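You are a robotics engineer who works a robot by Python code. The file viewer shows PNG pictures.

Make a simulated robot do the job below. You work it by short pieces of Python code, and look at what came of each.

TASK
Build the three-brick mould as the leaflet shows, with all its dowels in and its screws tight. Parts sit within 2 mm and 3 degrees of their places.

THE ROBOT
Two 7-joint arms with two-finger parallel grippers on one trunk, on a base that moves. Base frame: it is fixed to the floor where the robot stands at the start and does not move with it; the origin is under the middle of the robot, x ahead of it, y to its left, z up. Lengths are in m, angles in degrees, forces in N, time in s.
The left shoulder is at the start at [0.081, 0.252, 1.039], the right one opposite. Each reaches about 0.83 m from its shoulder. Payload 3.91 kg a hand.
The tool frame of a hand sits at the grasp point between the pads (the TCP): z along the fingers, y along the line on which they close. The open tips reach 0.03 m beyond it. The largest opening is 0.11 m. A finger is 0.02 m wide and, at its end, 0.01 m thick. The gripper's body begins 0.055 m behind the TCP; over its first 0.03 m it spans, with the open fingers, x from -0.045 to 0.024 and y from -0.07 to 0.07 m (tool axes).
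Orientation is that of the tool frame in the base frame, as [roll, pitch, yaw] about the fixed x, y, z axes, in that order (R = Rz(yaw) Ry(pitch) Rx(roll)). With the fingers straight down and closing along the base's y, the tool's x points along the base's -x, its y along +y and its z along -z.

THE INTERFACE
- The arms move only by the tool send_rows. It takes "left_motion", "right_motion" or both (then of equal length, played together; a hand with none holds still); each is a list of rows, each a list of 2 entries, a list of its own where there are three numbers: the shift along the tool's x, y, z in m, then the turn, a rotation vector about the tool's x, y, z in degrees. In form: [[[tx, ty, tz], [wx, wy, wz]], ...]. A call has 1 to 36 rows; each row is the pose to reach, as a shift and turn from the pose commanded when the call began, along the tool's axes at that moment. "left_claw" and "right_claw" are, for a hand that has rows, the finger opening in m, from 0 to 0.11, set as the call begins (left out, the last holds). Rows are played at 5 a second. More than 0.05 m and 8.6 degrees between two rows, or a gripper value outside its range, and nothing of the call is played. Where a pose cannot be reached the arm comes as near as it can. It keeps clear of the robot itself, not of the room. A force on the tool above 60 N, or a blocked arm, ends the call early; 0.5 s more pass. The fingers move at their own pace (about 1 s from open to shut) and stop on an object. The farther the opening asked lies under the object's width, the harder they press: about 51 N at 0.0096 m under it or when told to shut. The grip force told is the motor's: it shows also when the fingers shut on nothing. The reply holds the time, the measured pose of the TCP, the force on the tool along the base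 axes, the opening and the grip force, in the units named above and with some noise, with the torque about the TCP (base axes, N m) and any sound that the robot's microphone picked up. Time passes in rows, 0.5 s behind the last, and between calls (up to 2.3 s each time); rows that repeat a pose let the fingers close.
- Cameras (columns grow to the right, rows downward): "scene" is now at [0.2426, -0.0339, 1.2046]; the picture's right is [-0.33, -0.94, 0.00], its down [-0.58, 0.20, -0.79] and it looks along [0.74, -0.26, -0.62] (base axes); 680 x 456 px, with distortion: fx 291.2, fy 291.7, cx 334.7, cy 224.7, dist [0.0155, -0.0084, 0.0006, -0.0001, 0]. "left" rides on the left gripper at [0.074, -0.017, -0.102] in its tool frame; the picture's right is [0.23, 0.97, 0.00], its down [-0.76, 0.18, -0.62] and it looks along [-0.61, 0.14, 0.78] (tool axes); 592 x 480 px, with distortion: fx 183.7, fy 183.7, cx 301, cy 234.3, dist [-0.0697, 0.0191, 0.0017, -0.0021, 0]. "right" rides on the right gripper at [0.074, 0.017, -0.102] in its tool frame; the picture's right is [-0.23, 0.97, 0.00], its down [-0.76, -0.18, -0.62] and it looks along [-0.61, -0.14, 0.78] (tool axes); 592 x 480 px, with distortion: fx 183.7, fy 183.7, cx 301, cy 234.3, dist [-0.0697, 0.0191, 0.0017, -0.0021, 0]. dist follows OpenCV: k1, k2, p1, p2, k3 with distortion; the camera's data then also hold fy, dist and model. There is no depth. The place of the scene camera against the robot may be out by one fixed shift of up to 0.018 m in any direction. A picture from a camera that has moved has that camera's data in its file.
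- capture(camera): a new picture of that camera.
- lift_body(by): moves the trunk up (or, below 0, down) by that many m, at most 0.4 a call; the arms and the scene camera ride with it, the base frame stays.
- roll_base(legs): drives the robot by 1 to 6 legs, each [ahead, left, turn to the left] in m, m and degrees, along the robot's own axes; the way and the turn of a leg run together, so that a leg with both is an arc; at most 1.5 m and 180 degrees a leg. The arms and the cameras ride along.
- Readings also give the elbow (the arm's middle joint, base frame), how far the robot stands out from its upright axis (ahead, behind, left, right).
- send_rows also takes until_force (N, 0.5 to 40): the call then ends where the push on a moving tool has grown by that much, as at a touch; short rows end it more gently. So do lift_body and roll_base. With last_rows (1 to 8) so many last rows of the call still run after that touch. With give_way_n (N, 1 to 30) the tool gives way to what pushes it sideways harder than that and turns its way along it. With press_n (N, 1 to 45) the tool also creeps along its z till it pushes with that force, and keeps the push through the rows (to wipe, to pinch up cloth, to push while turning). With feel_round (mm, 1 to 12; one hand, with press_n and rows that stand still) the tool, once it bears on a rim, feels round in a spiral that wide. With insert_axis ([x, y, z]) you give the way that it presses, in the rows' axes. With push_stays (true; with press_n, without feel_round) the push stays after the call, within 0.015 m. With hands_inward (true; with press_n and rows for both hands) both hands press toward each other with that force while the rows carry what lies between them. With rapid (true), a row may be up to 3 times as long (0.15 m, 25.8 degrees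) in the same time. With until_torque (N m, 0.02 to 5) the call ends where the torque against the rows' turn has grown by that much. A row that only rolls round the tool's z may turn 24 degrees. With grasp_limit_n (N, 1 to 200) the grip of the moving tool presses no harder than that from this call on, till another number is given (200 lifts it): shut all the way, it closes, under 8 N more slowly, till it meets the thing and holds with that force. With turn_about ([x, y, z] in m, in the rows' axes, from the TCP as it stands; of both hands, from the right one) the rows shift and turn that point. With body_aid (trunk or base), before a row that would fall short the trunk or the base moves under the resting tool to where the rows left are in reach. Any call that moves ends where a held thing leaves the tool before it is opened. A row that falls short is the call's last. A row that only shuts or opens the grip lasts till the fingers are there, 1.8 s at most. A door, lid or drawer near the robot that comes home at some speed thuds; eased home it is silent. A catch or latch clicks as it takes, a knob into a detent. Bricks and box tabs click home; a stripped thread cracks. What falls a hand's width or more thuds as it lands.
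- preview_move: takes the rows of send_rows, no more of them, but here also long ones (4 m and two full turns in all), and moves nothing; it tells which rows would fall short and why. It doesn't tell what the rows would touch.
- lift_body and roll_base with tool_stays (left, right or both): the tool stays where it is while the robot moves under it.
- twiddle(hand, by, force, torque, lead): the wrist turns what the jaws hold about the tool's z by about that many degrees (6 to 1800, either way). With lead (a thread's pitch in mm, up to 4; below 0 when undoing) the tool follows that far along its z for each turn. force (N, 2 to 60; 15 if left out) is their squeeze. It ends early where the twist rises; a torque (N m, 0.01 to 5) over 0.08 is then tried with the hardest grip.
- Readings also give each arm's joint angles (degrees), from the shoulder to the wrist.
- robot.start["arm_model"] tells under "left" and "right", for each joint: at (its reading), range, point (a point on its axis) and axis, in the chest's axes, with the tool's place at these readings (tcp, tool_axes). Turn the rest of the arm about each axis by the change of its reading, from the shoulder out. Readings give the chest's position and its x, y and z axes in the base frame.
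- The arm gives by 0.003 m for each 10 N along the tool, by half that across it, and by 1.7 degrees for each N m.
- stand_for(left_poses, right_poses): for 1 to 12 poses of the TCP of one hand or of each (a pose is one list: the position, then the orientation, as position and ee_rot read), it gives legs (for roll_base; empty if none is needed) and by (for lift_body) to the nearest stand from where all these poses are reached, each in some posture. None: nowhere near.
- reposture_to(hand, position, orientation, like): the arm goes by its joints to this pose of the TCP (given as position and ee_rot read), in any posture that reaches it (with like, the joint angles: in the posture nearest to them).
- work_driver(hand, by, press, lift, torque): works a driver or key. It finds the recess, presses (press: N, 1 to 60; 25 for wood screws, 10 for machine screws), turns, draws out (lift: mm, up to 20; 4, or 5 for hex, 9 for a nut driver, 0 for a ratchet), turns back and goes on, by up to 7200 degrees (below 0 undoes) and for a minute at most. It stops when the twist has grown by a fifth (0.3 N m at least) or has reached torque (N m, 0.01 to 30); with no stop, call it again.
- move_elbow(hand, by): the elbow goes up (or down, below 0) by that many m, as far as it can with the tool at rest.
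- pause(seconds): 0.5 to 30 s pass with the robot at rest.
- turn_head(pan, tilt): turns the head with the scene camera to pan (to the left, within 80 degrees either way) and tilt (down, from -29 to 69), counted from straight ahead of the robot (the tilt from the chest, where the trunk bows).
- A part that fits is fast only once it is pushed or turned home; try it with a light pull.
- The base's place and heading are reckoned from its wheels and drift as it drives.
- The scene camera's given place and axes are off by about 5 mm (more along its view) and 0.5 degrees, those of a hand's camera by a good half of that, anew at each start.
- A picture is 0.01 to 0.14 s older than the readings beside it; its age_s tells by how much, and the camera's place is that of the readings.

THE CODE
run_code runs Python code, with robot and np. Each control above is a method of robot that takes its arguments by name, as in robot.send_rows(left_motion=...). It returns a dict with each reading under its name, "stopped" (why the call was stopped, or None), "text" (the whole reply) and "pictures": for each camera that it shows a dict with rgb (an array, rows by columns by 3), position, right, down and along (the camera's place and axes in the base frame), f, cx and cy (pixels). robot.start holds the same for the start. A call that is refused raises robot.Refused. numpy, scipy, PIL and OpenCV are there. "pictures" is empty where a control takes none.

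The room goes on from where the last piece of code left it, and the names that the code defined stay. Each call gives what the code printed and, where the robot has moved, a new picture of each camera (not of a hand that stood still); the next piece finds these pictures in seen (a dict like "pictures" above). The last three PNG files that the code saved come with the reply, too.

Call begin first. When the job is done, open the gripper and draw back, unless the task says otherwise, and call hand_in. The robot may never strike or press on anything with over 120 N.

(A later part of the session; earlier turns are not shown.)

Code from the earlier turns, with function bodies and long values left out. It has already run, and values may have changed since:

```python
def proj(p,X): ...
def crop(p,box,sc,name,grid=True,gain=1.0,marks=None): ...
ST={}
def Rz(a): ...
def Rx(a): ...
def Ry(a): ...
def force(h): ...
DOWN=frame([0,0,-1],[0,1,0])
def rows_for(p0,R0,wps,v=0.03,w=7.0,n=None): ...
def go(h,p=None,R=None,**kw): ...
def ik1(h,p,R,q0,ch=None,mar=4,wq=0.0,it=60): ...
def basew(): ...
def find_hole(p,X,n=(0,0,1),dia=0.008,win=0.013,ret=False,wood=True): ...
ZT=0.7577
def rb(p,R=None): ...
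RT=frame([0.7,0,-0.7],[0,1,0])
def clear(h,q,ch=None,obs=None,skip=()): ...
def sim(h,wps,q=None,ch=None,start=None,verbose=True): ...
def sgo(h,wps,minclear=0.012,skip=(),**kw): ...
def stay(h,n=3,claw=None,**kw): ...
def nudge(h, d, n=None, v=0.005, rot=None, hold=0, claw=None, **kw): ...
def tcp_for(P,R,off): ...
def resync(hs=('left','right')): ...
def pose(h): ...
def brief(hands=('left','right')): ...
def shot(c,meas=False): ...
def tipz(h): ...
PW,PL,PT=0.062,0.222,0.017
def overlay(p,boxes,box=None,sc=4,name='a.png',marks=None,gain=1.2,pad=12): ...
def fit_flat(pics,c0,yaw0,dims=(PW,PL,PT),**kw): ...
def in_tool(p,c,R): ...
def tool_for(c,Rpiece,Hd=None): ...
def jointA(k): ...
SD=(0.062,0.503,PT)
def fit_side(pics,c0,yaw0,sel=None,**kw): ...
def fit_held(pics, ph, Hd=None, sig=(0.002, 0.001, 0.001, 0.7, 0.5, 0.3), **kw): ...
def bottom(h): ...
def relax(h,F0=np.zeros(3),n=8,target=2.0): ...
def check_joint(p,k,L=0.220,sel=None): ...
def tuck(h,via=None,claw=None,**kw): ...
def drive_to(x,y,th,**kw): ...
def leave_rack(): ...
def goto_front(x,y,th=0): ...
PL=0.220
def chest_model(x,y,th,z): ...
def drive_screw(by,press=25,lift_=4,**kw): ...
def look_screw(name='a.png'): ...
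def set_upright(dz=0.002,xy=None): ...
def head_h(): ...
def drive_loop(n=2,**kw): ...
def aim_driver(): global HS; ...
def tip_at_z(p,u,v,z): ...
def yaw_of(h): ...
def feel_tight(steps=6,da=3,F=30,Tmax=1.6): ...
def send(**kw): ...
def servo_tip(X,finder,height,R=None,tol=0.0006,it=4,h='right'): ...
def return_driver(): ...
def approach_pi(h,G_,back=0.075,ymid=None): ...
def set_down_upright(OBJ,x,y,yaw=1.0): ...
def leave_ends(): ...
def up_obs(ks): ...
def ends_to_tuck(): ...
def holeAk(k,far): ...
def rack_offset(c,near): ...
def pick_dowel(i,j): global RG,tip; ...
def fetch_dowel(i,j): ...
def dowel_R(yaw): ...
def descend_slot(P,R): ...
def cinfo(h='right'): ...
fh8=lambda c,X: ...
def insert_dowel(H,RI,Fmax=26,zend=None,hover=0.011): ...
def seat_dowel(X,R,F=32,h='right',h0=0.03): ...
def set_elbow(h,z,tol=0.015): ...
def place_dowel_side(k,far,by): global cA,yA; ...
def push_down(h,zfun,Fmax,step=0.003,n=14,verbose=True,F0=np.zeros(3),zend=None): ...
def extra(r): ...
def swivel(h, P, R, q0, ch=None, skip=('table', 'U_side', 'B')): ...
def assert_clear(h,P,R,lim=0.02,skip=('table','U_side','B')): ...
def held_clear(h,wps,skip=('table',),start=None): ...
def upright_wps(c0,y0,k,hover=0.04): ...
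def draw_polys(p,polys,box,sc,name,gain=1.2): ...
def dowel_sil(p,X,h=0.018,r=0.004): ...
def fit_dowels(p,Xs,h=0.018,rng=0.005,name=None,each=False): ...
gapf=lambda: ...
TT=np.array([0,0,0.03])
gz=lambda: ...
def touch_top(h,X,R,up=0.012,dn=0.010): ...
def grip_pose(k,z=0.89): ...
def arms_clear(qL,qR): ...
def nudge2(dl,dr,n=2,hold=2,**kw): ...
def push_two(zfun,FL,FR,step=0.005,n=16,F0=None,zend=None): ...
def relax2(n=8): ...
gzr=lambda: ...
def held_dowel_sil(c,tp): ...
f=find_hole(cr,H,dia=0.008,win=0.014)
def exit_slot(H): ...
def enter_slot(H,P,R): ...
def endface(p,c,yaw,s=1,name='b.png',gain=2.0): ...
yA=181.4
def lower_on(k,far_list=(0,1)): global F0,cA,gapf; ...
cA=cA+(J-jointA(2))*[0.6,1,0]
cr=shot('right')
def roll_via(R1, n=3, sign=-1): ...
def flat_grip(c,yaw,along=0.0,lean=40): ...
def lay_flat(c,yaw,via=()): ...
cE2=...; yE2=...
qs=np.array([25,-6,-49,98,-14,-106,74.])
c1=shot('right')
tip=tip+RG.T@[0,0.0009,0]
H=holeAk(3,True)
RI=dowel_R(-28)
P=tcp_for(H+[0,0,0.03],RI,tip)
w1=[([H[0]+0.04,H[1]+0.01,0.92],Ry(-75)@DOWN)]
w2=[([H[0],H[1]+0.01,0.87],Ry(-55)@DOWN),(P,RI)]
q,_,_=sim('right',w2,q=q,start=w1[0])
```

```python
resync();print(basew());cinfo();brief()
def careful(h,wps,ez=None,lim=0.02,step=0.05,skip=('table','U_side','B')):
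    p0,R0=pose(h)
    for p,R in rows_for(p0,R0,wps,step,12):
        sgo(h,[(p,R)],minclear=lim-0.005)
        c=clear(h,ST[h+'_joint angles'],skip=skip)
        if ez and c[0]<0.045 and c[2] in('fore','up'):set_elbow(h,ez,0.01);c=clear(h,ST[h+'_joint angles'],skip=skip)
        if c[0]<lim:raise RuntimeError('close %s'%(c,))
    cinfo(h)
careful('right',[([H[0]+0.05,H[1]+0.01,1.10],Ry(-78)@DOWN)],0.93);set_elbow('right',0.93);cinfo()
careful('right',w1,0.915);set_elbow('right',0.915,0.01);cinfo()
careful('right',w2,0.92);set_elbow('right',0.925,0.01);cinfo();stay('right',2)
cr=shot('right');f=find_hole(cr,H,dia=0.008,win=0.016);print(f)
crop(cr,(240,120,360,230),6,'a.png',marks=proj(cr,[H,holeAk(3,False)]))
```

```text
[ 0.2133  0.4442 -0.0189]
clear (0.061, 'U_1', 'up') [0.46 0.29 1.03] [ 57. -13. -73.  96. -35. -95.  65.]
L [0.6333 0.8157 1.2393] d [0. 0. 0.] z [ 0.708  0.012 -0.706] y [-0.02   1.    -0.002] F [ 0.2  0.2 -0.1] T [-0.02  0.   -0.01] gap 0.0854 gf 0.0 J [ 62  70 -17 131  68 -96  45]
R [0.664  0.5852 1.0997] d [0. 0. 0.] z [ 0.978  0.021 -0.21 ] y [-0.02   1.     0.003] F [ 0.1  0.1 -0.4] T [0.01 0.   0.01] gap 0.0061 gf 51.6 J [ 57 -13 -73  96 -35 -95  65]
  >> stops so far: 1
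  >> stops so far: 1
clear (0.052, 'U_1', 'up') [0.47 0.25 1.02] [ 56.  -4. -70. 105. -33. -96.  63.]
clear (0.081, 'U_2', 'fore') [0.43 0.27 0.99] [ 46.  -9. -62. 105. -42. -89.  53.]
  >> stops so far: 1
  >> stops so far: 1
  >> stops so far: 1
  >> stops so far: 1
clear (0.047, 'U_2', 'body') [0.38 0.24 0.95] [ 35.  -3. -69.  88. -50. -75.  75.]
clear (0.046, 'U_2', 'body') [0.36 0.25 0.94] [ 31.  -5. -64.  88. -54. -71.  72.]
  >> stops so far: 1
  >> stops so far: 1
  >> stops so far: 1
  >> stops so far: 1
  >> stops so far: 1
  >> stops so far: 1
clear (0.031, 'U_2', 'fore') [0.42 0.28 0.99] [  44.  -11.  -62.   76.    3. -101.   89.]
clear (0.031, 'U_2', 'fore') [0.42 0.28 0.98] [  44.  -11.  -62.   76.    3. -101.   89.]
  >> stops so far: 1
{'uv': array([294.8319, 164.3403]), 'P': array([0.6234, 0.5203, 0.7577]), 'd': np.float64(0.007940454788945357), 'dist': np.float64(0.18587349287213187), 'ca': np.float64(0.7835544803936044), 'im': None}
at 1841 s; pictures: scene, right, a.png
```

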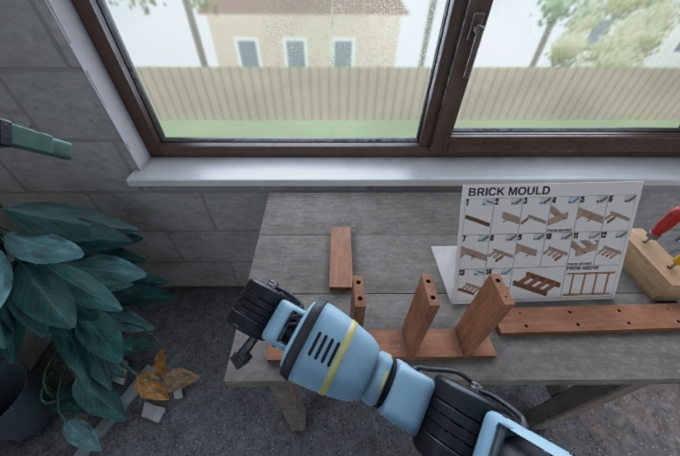

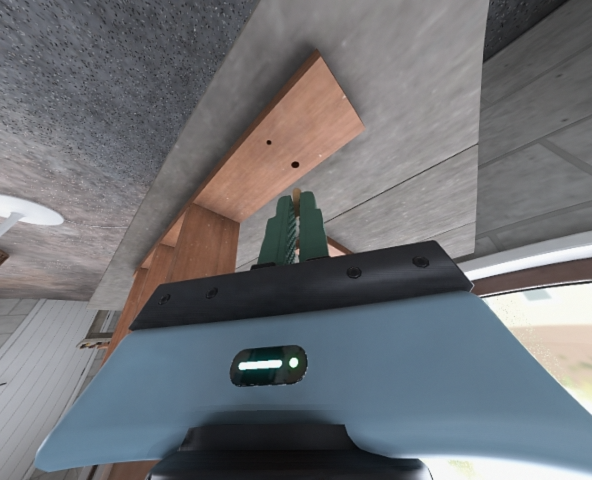

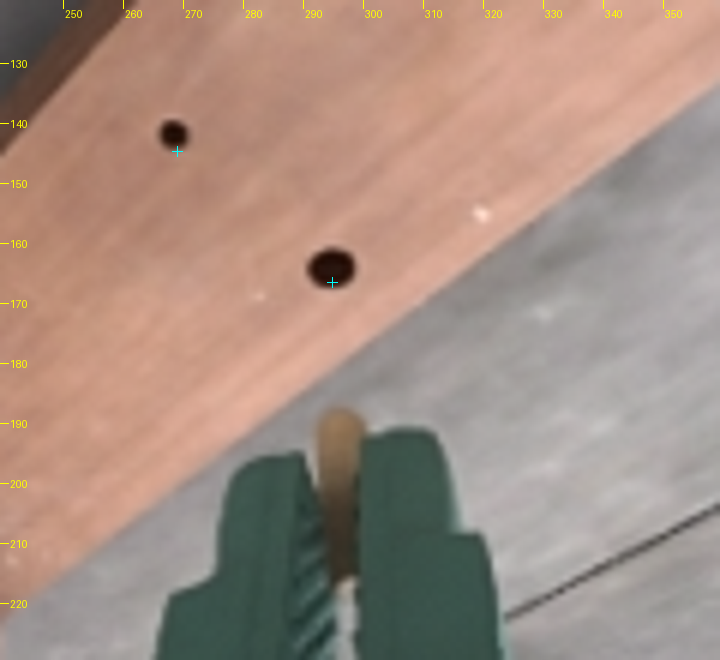

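```python
assert_clear('right',P-[0,0,0.045],RI)
X=insert_dowel(f['P'],RI);cinfo();seat_dowel(X,RI)
stay('right',3,claw=0.04);cr=shot('right');crop(cr,(255,140,335,220),5,'b.png',marks=proj(cr,[X,X+[0,0,0.019]]));cinfo()
```

```text
  >> stops so far: 1
  >> stops so far: 1
  >> stops so far: 1
  >> stops so far: 1
  >> stops so far: 1
servo [[0.2, -0.7], [0.3, -0.6], [0.3, -0.6], [0.2, 0.6]]
  >> stops so far: 1
first stop -4.0
  >> stops so far: 1
  >> stops so far: 1
  >> stops so far: 1
  >> stops so far: 1
  >> stops so far: 1
  >> stops so far: 1
  >> stops so far: 1
-4.5@7N -6.4@11N -8.3@16N -9.5@21N -10.9@22N -11.3@22N -13.0@25N lat [-1. -3.]
  >> stops so far: 1
  >> stops so far: 1
  >> stops so far: 1
  >> stops so far: 1
  >> stops so far: 1
  >> stops so far: 1
  >> stops so far: 1
clear (0.028, 'U_2', 'fore') [0.42 0.28 0.99] [ 45. -10. -66.  73.   7. -98.  92.]
  >> stops so far: 1
  >> stops so far: 1
touch 20.9
  >> stops so far: 1
  >> stops so far: 1
  >> stops so far: 1
  >> stops so far: 1
  >> stops so far: 1
20.6@12N 20.5@23N 18.8@27N 18.7@30N 18.8@32N lat [-0. -2.]
  >> stops so far: 1
  >> stops so far: 1
  >> stops so far: 1
  >> stops so far: 1
clear (0.029, 'U_2', 'fore') [0.42 0.28 0.98] [  45.  -10.  -64.   75.    6. -100.   91.]
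at 1874 s; pictures: scene, right, b.png
```

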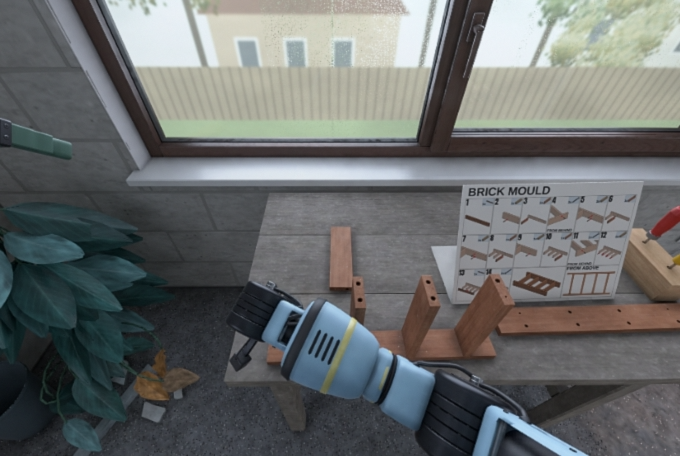

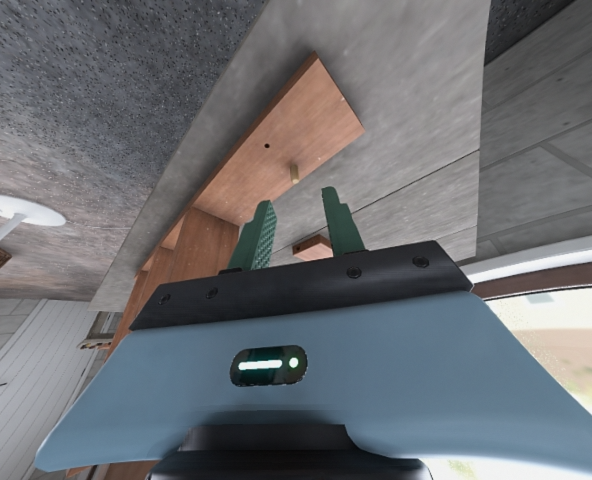

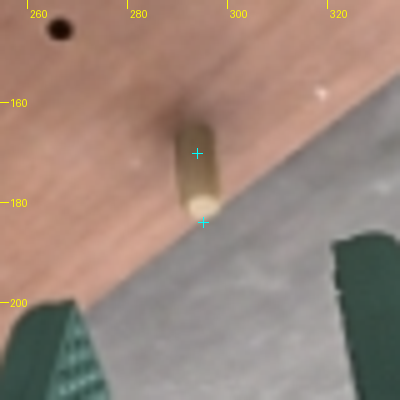

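```python
NST=[1]
def extra(r):
    ls=[l for l in r['text'].split('\n') if not any(l.startswith(k) for k in('clock','left_','right_','trunk travel','robot x','stands out','chest ','head pan','left joints allow','right joints allow')) and 'changed by as much as was asked' not in l and l.strip()!='stops so far: %d'%NST[0]]
    if ls: print('  >>',' | '.join(ls))
careful('right',[([H[0],H[1]+0.01,0.87],Ry(-55)@DOWN),([H[0]+0.03,H[1]+0.01,0.92],Ry(-75)@DOWN)],0.92,lim=0.018)
careful('right',[([H[0]+0.04,H[1]+0.01,1.14],Ry(-78)@DOWN),([0.68,0.32,1.16],Ry(-78)@DOWN),(rb([0.47,-0.24,1.15]),Ry(-70)@DOWN)],0.93)
tuck('right',claw=0.03);set_elbow('right',1.1)
drive_to(0.24,0.35,0);tuck('left');p=goto_front(0.26,0.35)
cs,ys=fit_side([p],cA,yA,srch=(3,2,1.5));print(cA,yA)
cE2,yE2=fit_flat([p],cE2,yE2)
P,R=flat_grip(cE2,yE2);Rs=roll_via(R,3,1);w=list(zip([[0.78,0.55,1.08],[0.83,0.48,0.98],P+[0,0,0.06]],Rs));q,_,_=sim('left',w+[(P,R)])
HELD=(np.array([-0.0047,0.0001,0.0259]),(Rz(90)@Ry(40)@DOWN).T)
ww=upright_wps([0.87,0.45],yE2,3);ww[1]=tool_for([0.76,0.56,0.92],Rz((yE2+yA)/2)@Rx(45));q,_,_=sim('left',ww,q=q,start=(P,R));print(held_clear('left',ww,start=(P,R)))
```

```text
clear (0.048, 'U_2', 'body') [0.44 0.22 0.98] [ 49.  -0. -87.  89. -37. -88.  88.]
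clear (0.109, 'U_1', 'cam') [0.38 0.02 1.  ] [ 37.  33. -21. 140.   7. -88.  38.]
reloc shift [-0.6 -0.6] rot 0.10 inl 14 / 14 med 0.16
at [0.2674 0.3497 0.0782]
edge fit [  0.6116   0.3337 182.2763] n 348 med 0.10
[0.6139 0.3322 0.7577] 181.4
edge fit [ 0.8698  0.4222 90.3658] n 220 med 0.29
sim left err 0.0000 margin 13 clear (0.029, 'U_2', 'fore') q [  73.   10. -106.   60.   25.  -48.  -91.]
sim left err 0.0000 margin 28 clear (0.037, 'U_2', 'fore') q [ 60.  67. -78. 116. 110. -40. -66.]
(0.04, 'U_side', array([0.61, 0.54, 0.92]))
at 1898 s; pictures: scene, right, left
```

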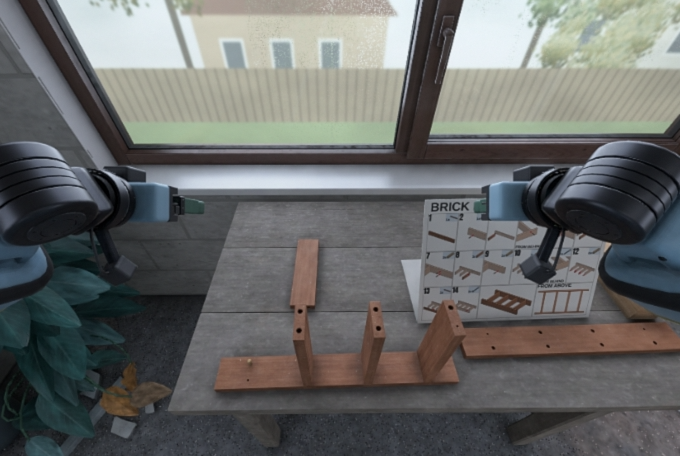

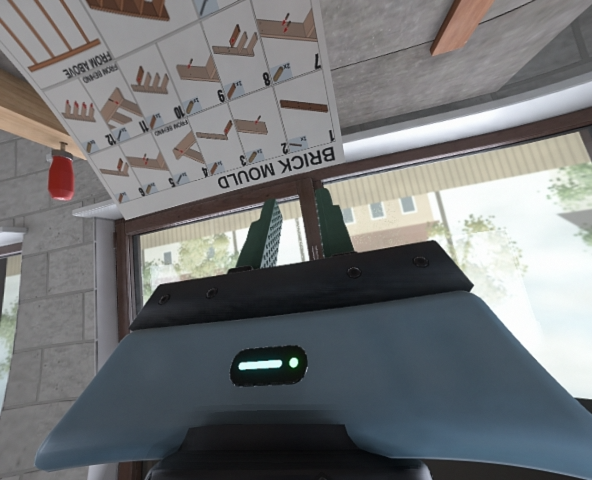

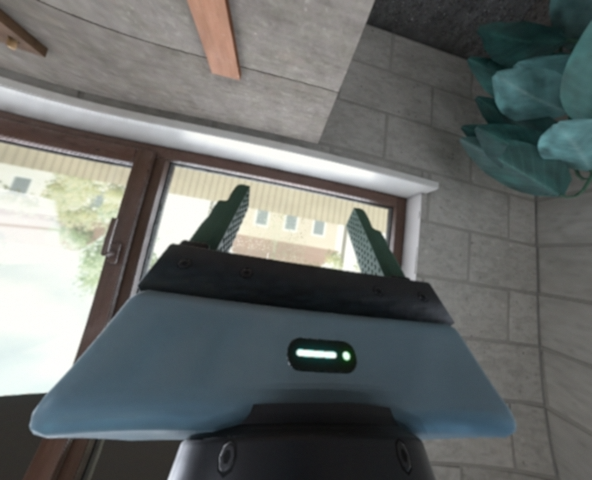

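```python
cA,yA=np.array([0.612,0.3335,ZT]),182.0;up_obs([0,1,2])
P,R=flat_grip(cE2,yE2,0,34);Rs=roll_via(R,3,1);w=list(zip([[0.78,0.55,1.08],[0.84,0.48,0.98],P+[0,0,0.055]],Rs))
sgo('left',w,hold=1,minclear=0.03,claw=0.085);cinfo('left')
cl=shot('left');cE2,yE2=fit_flat([cl],cE2,yE2)
P,R=flat_grip(cE2,yE2,0,34);go('left',P+[0,0,0.022],R,v=0.012,hold=1);cinfo('left')
cl=shot('left');cE2,yE2=fit_flat([cl],cE2,yE2,srch=(4,2.5,1.5));P,R=flat_grip(cE2,yE2,0,34)
r=go('left',P,R,v=0.005,until_force=5,hold=1);print(r['stopped']);cinfo('left')
if not r['stopped']:
    stay('left',6,claw=0.04);brief('left')
    c4=shot('left');c_,y_=fit_flat([c4],cE2,yE2,srch=(4,2.5,1.5));HELD=in_tool(c4,c_,Rz(y_));print(HELD)
    nudge('left',[0,0,0.02],v=0.006,hold=1)
    ww=upright_wps([0.87,0.47],y_,3,0.042);ww[1]=tool_for([0.76,0.56,0.92],Rz((y_+yA)/2)@Rx(45));print(held_clear('left',ww))
    r=sgo('left',ww,v=0.02,w=5,hold=2,minclear=0.02,skip=('table',));brief('left')
    cl=shot('left');cs,ys=fit_side([cl],cA,yA,srch=(6,4,2.5));ch_,Rh_=fit_held([cl],cl,srch=(4,2.5,1.5))
    overlay(cl,[(cs-[0,0,PT/2],Rz(ys),SD),(ch_,Rh_,(PW,PL,PT))],box=(240,0,400,160),sc=5,name='a.png',marks=[holeAk(3,0),holeAk(3,1)+[0,0,0.0185]])
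```

```text
clear (0.046, 'U_2', 'fore') [0.58 0.65 1.11] [  78.   14. -100.   68.   37.  -55. -102.]
edge fit [ 0.868   0.4219 90.2272] n 91 med 0.30
clear (0.037, 'U_2', 'fore') [0.58 0.64 1.09] [  75.   11. -100.   62.   36.  -51. -102.]
edge fit [ 0.8686  0.4217 90.0988] n 89 med 0.26
None
clear (0.033, 'U_2', 'fore') [0.57 0.63 1.08] [  73.    9. -101.   57.   35.  -48. -103.]
L [0.857  0.4213 0.7724] d [ 0.1 -0.3 -1. ] z [ 0.556  0.005 -0.831] y [ 0.003 -1.    -0.004] F [ 0.   0.9 -0.6] T [ 0.04 -0.1   0.02] gap 0.0616 gf 51.6 J [  73    9 -101   57   35  -48 -103]
edge fit [ 0.8701  0.4215 90.1845] n 66 med 0.14
(array([-0.0025,  0.0003,  0.0274]), array([[-0.003 , -0.831 ,  0.5563],
       [-1.    ,  0.0007, -0.0044],
       [ 0.0032, -0.5563, -0.831 ]]))
(0.042, 'U_side', array([0.6 , 0.54, 0.92]))
L [0.604  0.5446 0.9208] d [-0.3  0.7 -1.2] z [ 0.021 -0.828 -0.561] y [1.    0.023 0.005] F [ 0.1 -1.  -2.8] T [0.06 0.01 0.01] gap 0.0616 gf 50.9 J [ 55  68 -75 114 121 -39 -78]
edge fit [  0.6115   0.3335 181.9592] n 47 med 0.10
edge fit [ 0.0003 -0.0007 -0.     -0.005  -0.0131 -0.0291] n 73 med 0.07
at 1918 s; pictures: scene, left, a.png
```

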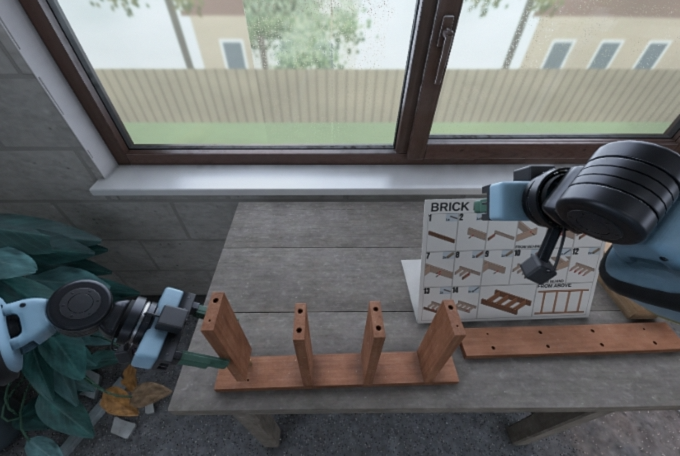

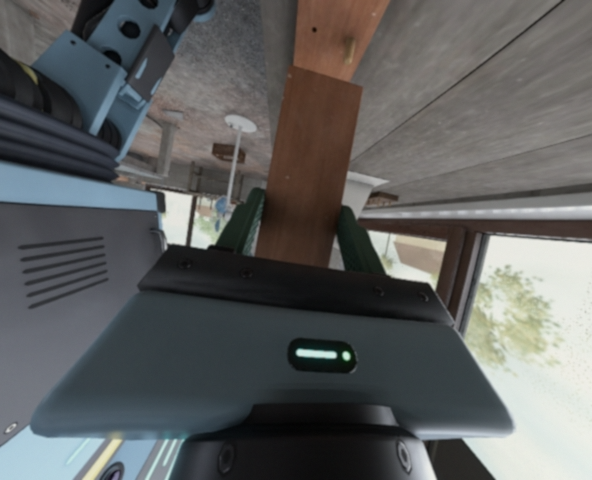

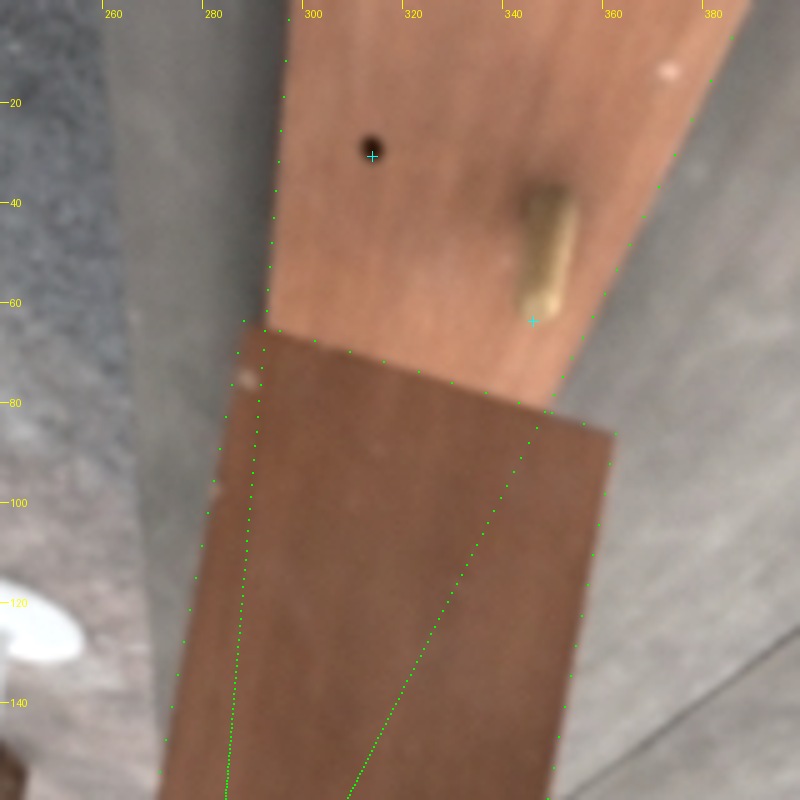

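```python
HELD=in_tool(cl,ch_,Rh_);yA=182.1
def meas_E(cl):
    global cA
    fh=find_hole(cl,holeAk(3,0),dia=0.0047,win=0.008)
    cs,ys=fit_side([cl],cA,yA,srch=(4,2.5,1.5),sel=lambda P:P[1]<-0.12,verbose=False)
    ch_,Rh_=fit_held([cl],cl,srch=(3,2,1.5),verbose=False)
    b=ch_+Rh_@[-0.016,-PL/2,0];yh=np.degrees(np.arctan2(Rh_[1,0],Rh_[0,0]))%360
    Dw=fh['P']+Rz(yA-180)@[0.032,0,0]
    print('hole',np.round((fh['P']-holeAk(3,0))*1000,1),'side yaw %.2f'%ys,'piece yaw %.2f'%yh,'tilt',np.round(np.degrees(Rh_[:2,1]),2),'e',np.round((Dw-b)*1000,1))
    return Dw,b,yh,Rh_
Dw,b,yh,Rh_=meas_E(cl);D=fit_dowels(cl,[holeAk(3,1)]);cA=cA+(Dw-holeAk(3,1))
go('left',*tool_for(jointA(3)+[0,0,PL/2+0.026],Rz(yA)@Rx(90)),v=0.006,hold=3)
for it in range(4):
    cl=shot('left');Dw,b,yh,Rh_=meas_E(cl);e=(Dw-b)*[1,1,0]
    if np.linalg.norm(e)<0.0006 and abs(yh-yA)<0.35:break
    nudge('left',e*0.75,n=1,hold=3,rot=[0,0,(yA-yh)*0.7])
F0=force('left').copy();gapf=lambda:bottom('left')[2]-ZT
r=nudge('left',[0,0,-0.018],n=18,until_force=4);print(r['stopped'] is not None,'gap %.1f'%(gapf()*1000));brief('left')
cl=shot('left');crop(cl,(270,20,380,120),8,'a.png',gain=1.3)
```

```text
hole [0.  1.2 0. ] side yaw 181.96 piece yaw 181.53 tilt [-0.27 -0.27] e [ -0.3   0.6 -40.3]
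dowel off [0.3 1. ] 0.061
hole [-0.5  1.   0. ] side yaw 182.27 piece yaw 182.52 tilt [0.16 0.16] e [ -0.3   1.3 -25.9]
hole [-1.   0.7  0. ] side yaw 182.04 piece yaw 181.84 tilt [0.14 0.18] e [ -0.3   0.2 -25.9]
True gap 16.3
L [0.6042 0.5475 0.8979] d [0. 0. 0.] z [ 0.022 -0.832 -0.555] y [ 1.     0.028 -0.002] F [-1.   0.6  0.7] T [ 0.01 -0.01  0.05] gap 0.0616 gf 50.7 J [ 52  67 -75 111 122 -38 -82]
at 1923 s; pictures: scene, left, a.png
```

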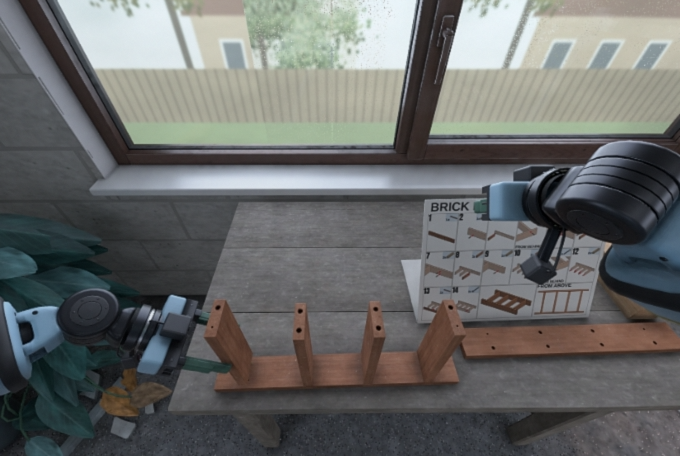

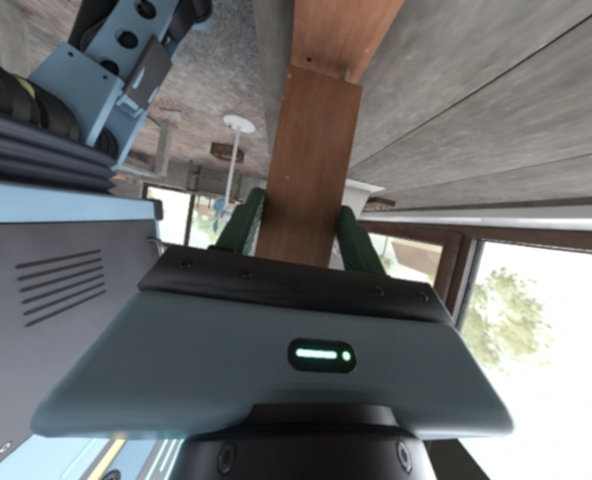

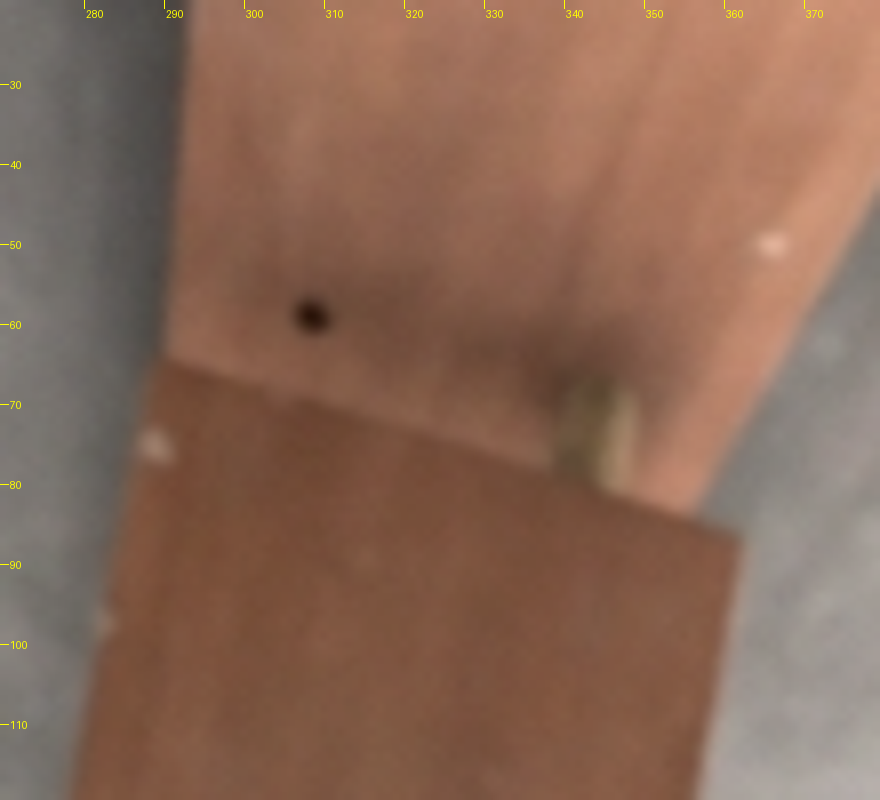

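```python
push_down('left',gapf,12,step=0.0025,F0=F0);brief('left')
if gapf()<0.0145:
    push_down('left',gapf,32,step=0.004,F0=F0,zend=0.002)
relax('left',F0=F0);brief('left');print('gap %.1f'%(gapf()*1000))
cl=shot('left');crop(cl,(270,20,380,120),8,'a.png',gain=1.3)
```

```text
16.3@8N 16.3@10N 16.3@12N lat [-0.  4.]
L [0.6041 0.5478 0.8978] d [-0.3 -0.1  5.1] z [ 0.024 -0.834 -0.552] y [ 1.     0.03  -0.002] F [-1.2  3.7  9.8] T [0.04 0.06 0.01] gap 0.0616 gf 50.8 J [ 51  67 -74 111 122 -38 -82]
L [0.6043 0.5476 0.8979] d [0. 0. 0.] z [ 0.024 -0.834 -0.552] y [ 1.     0.03  -0.003] F [-0.3 -0.  -1.4] T [-0.03  0.03  0.  ] gap 0.0616 gf 50.8 J [ 52  67 -74 111 122 -38 -82]
gap 16.4
at 1927 s; pictures: scene, a.png
```

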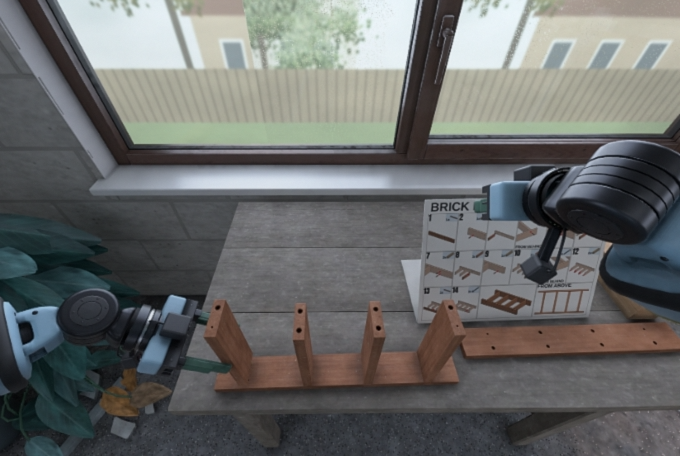

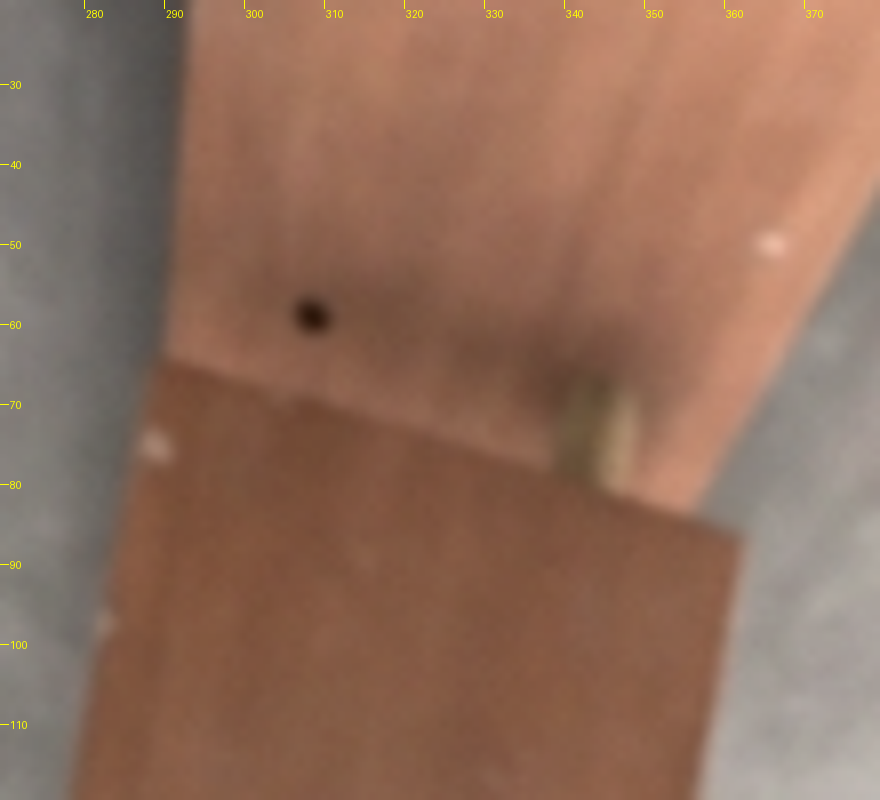

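```python
cl=shot('left');Dw,b,yh,Rh_=meas_E(cl);e=(Dw-b)*[1,1,0]
nudge('left',[0,0,0.004],n=2,hold=1);nudge('left',e*[1,0,0]+[0,-0.0013,0],n=2,hold=3)
cl=shot('left');Dw,b,yh,Rh_=meas_E(cl)
r=nudge('left',[0,0,-0.012],n=14,until_force=4);print(r['stopped'] is not None,'gap %.1f'%(gapf()*1000));brief('left')
cl=shot('left');Dw,b,yh,Rh_=meas_E(cl);crop(cl,(270,20,380,120),8,'a.png',gain=1.3)
```

```text
hole [-0.8  1.   0. ] side yaw 182.25 piece yaw 181.95 tilt [0.15 0.34] e [ -0.3  -1.1 -16.3]
hole [-0.1  1.3  0. ] side yaw 182.18 piece yaw 182.13 tilt [0.1  0.14] e [  0.5  -0.  -20.2]
True gap 16.2
L [0.6058 0.5463 0.8977] d [0. 0. 0.] z [ 0.027 -0.832 -0.553] y [ 0.999  0.033 -0.002] F [ 0.4 -0.2  0.7] T [-0.   -0.02  0.03] gap 0.0616 gf 51.2 J [ 51  66 -74 111 122 -38 -81]
hole [0.5 0.8 0. ] side yaw 182.23 piece yaw 182.12 tilt [0.09 0.24] e [ -0.6  -0.2 -16. ]
at 1930 s; pictures: scene, a.png
```

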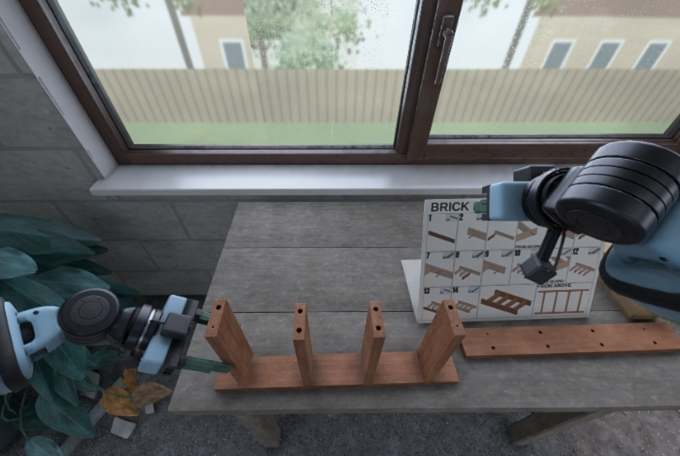

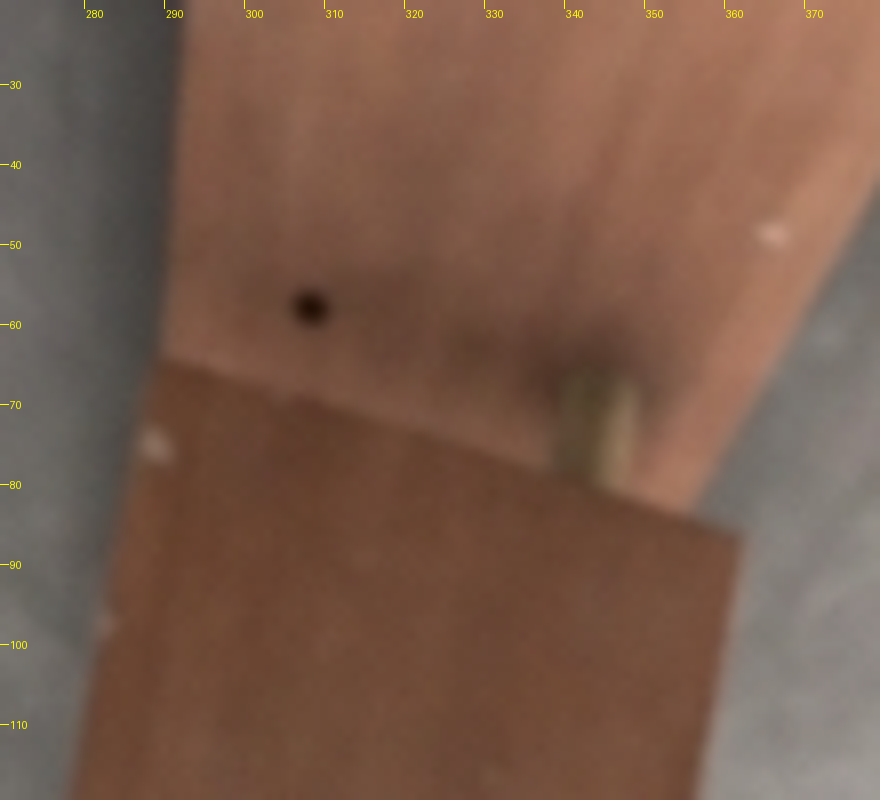

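```python
nudge('left',[0,0,0.004],n=2,hold=1);nudge('left',[-0.0006,-0.0016,0],n=2,hold=3)
cl=shot('left');Dw,b,yh,Rh_=meas_E(cl)
r=nudge('left',[0,0,-0.012],n=14,until_force=4);print(r['stopped'] is not None,'gap %.1f'%(gapf()*1000));brief('left')
cl=shot('left');Dw,b,yh,Rh_=meas_E(cl);crop(cl,(270,20,380,120),8,'a.png',gain=1.3)
```

```text
hole [0.7 0.9 0. ] side yaw 182.22 piece yaw 182.02 tilt [0.16 0.16] e [  0.4   1.4 -20. ]
True gap 12.4
L [0.6042 0.5441 0.894 ] d [0. 0. 0.] z [ 0.025 -0.831 -0.556] y [ 1.     0.031 -0.001] F [ 0.6  0.3 -0.4] T [ 0.01 -0.06 -0.04] gap 0.0616 gf 50.6 J [ 51  66 -74 111 122 -38 -81]
hole [-0.3  1.   0. ] side yaw 182.23 piece yaw 182.01 tilt [0.06 0.11] e [  0.1   2.  -12.3]
at 1935 s; pictures: scene, left, a.png
```

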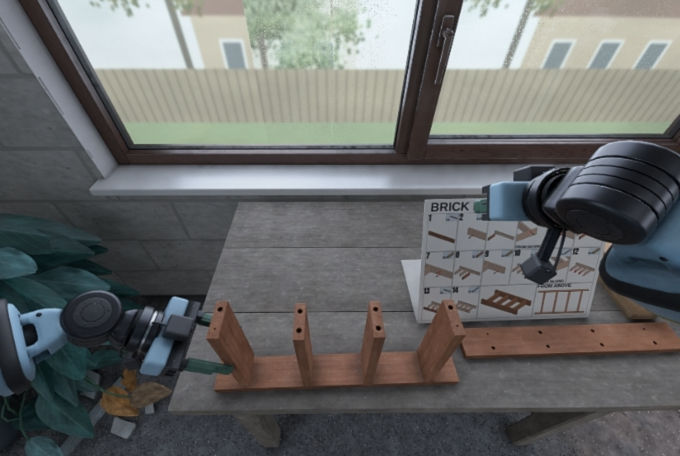

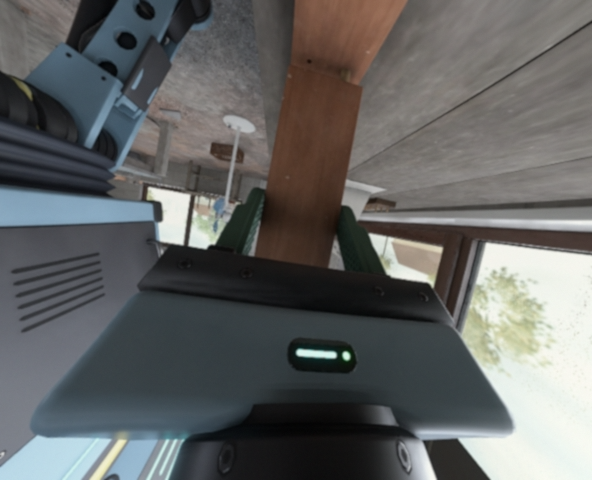

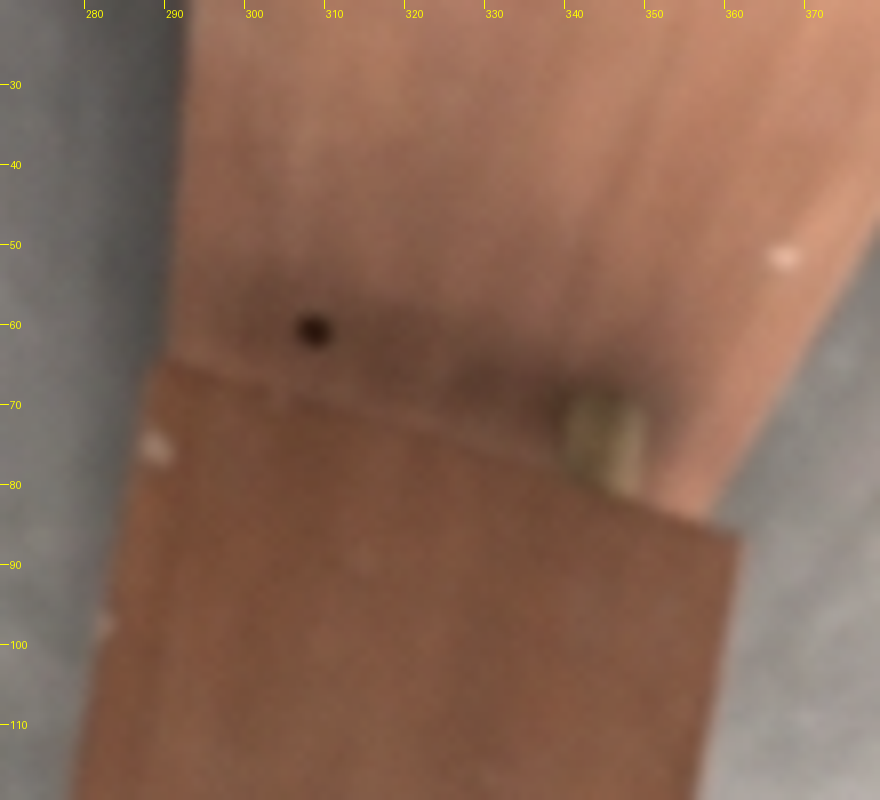

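```python
push_down('left',gapf,44,step=0.004,F0=F0,n=18);brief('left')
relax('left',F0=F0);brief('left');print('gap %.1f'%(gapf()*1000))
cl=shot('left');crop(cl,(270,20,380,120),8,'a.png',gain=1.3)
cs,ys=fit_side([cl],cA,yA,srch=(4,2.5,1.5),sel=lambda P:P[1]<-0.2);ch_,Rh_=fit_held([cl],cl,srch=(3,2,1.5));print(np.degrees(np.arctan2(Rh_[1,0],Rh_[0,0]))%360,np.degrees(Rh_[:2,1]))
```

```text
11.2@10N 8.9@12N 7.7@18N 6.6@23N 3.2@28N 0.8@32N 0.3@36N -2.3@38N -4.2@38N -6.6@37N -11.3@32N -11.8@36N -17.3@37N -18.4@39N -20.3@38N -23.2@39N -24.7@40N -26.3@40N lat [-1.  3.]
L [0.6034 0.5452 0.8542] d [ 0.9 -2.  16.7] z [ 0.03  -0.853 -0.521] y [0.999 0.034 0.002] F [-2.3  2.2 37.5] T [-0.91  0.15  0.07] gap 0.0618 gf 50.6 J [ 44  62 -71 103 126 -39 -92]
  (resync left 4.0 mm)
L [0.6024 0.5447 0.8544] d [0. 0. 0.] z [ 0.025 -0.837 -0.546] y [1.    0.029 0.   ] F [ 1.7 -2.  -2.6] T [-0.35 -0.14  0.07] gap 0.0618 gf 50.9 J [ 45  63 -72 105 123 -38 -88]
gap -26.9
edge fit [  0.6108   0.3367 182.4095] n 52 med 0.23
edge fit [ 0.      0.     -0.0002 -0.1085 -0.0085 -0.0026] n 54 med 0.14
181.90577324204042 [-0.0091  0.5869]
at 1956 s; pictures: scene, left, a.png
```

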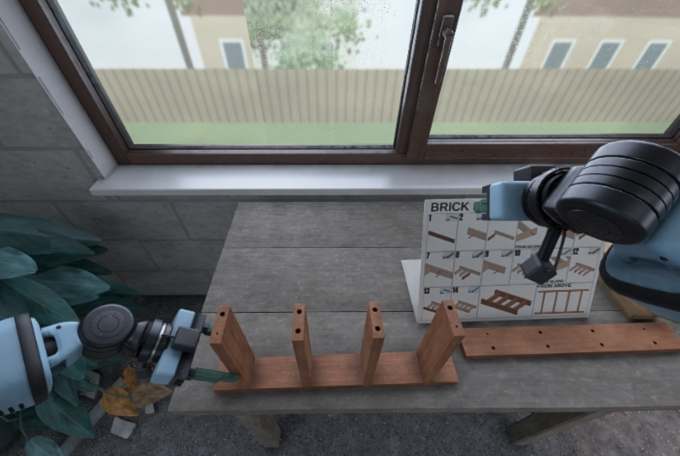

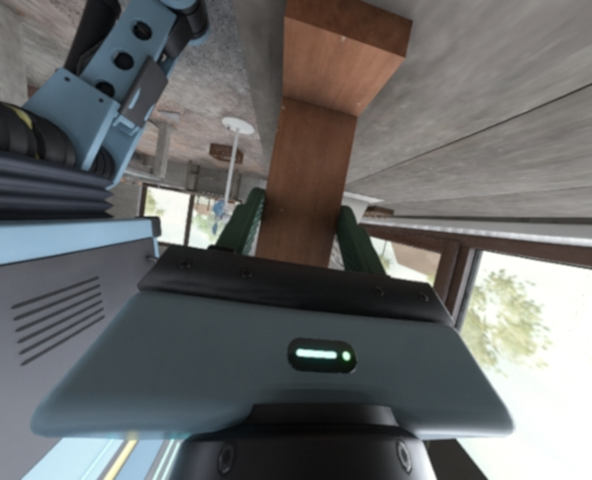

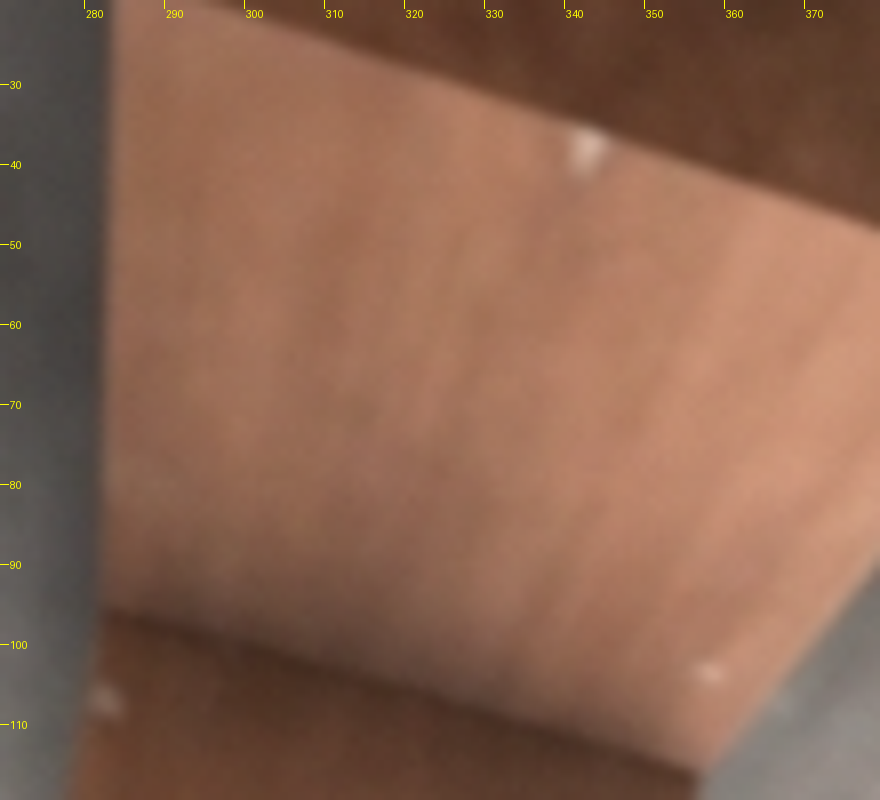

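```python
stay('left',5,claw=0.085)
p0,R0=pose('left');go('left',p0-R0[:,2]*0.06,R0,v=0.015,hold=1)
cl=shot('left');cA=np.array([0.6115,0.3345,ZT]);yA=182.2;bx=check_joint(cl,3);overlay(cl,bx,name='a.png');up_obs([0,1,2,3])
TOPP=jointA(3)+[0,0,PL];Rt=Rz(-90)@DOWN;p1=pose('left')[0]
sgo('left',[([p1[0]+0.01,p1[1]+0.01,1.04],Rz(-90)@Ry(-35)@DOWN),(tcp_for(TOPP+[0,0,0.025],Rt,TT),Rt)],hold=1)
cl=shot('left');f=find_hole(cl,TOPP+Rz(yA-180)@[0.016,0,0],wood=False,win=0.009);print(f['P'],TOPP)
crop(cl,(240,140,360,240),6,'b.png')
TC=f['P']-Rz(yA-180)@[0.012,0,0]
go('left',tcp_for(TC+[0,0,0.012],Rt,TT),Rt,claw=0.0,hold=5)
F0=force('left').copy();gz=lambda:tipz('left')-ZT-PL
r=nudge('left',[0,0,-0.018],n=12,until_force=4);print(r['stopped'] is not None,'gap %.1f'%(gz()*1000))
push_down('left',gz,52,step=0.005,F0=F0,n=16)
relax('left',F0=F0);print('gap %.1f'%(gz()*1000));nudge('left',[0,0,0.03],v=0.01)
```

```text
side [0.6101 0.336  0.7577] 182.12 piece d [-0.4  -1.03 -0.48] rot [ 1.11  0.32 -1.29]
  (resync left 4.8 mm)
[0.6192 0.524  0.9777] [0.6044 0.5204 0.9777]
True gap -1.3
-1.3@11N -1.3@24N -1.4@38N 0.0@46N 0.0@52N lat [-5.  1.]
  (resync left 4.2 mm)
gap -0.4
at 1974 s; pictures: scene, left, a.png, b.png
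```

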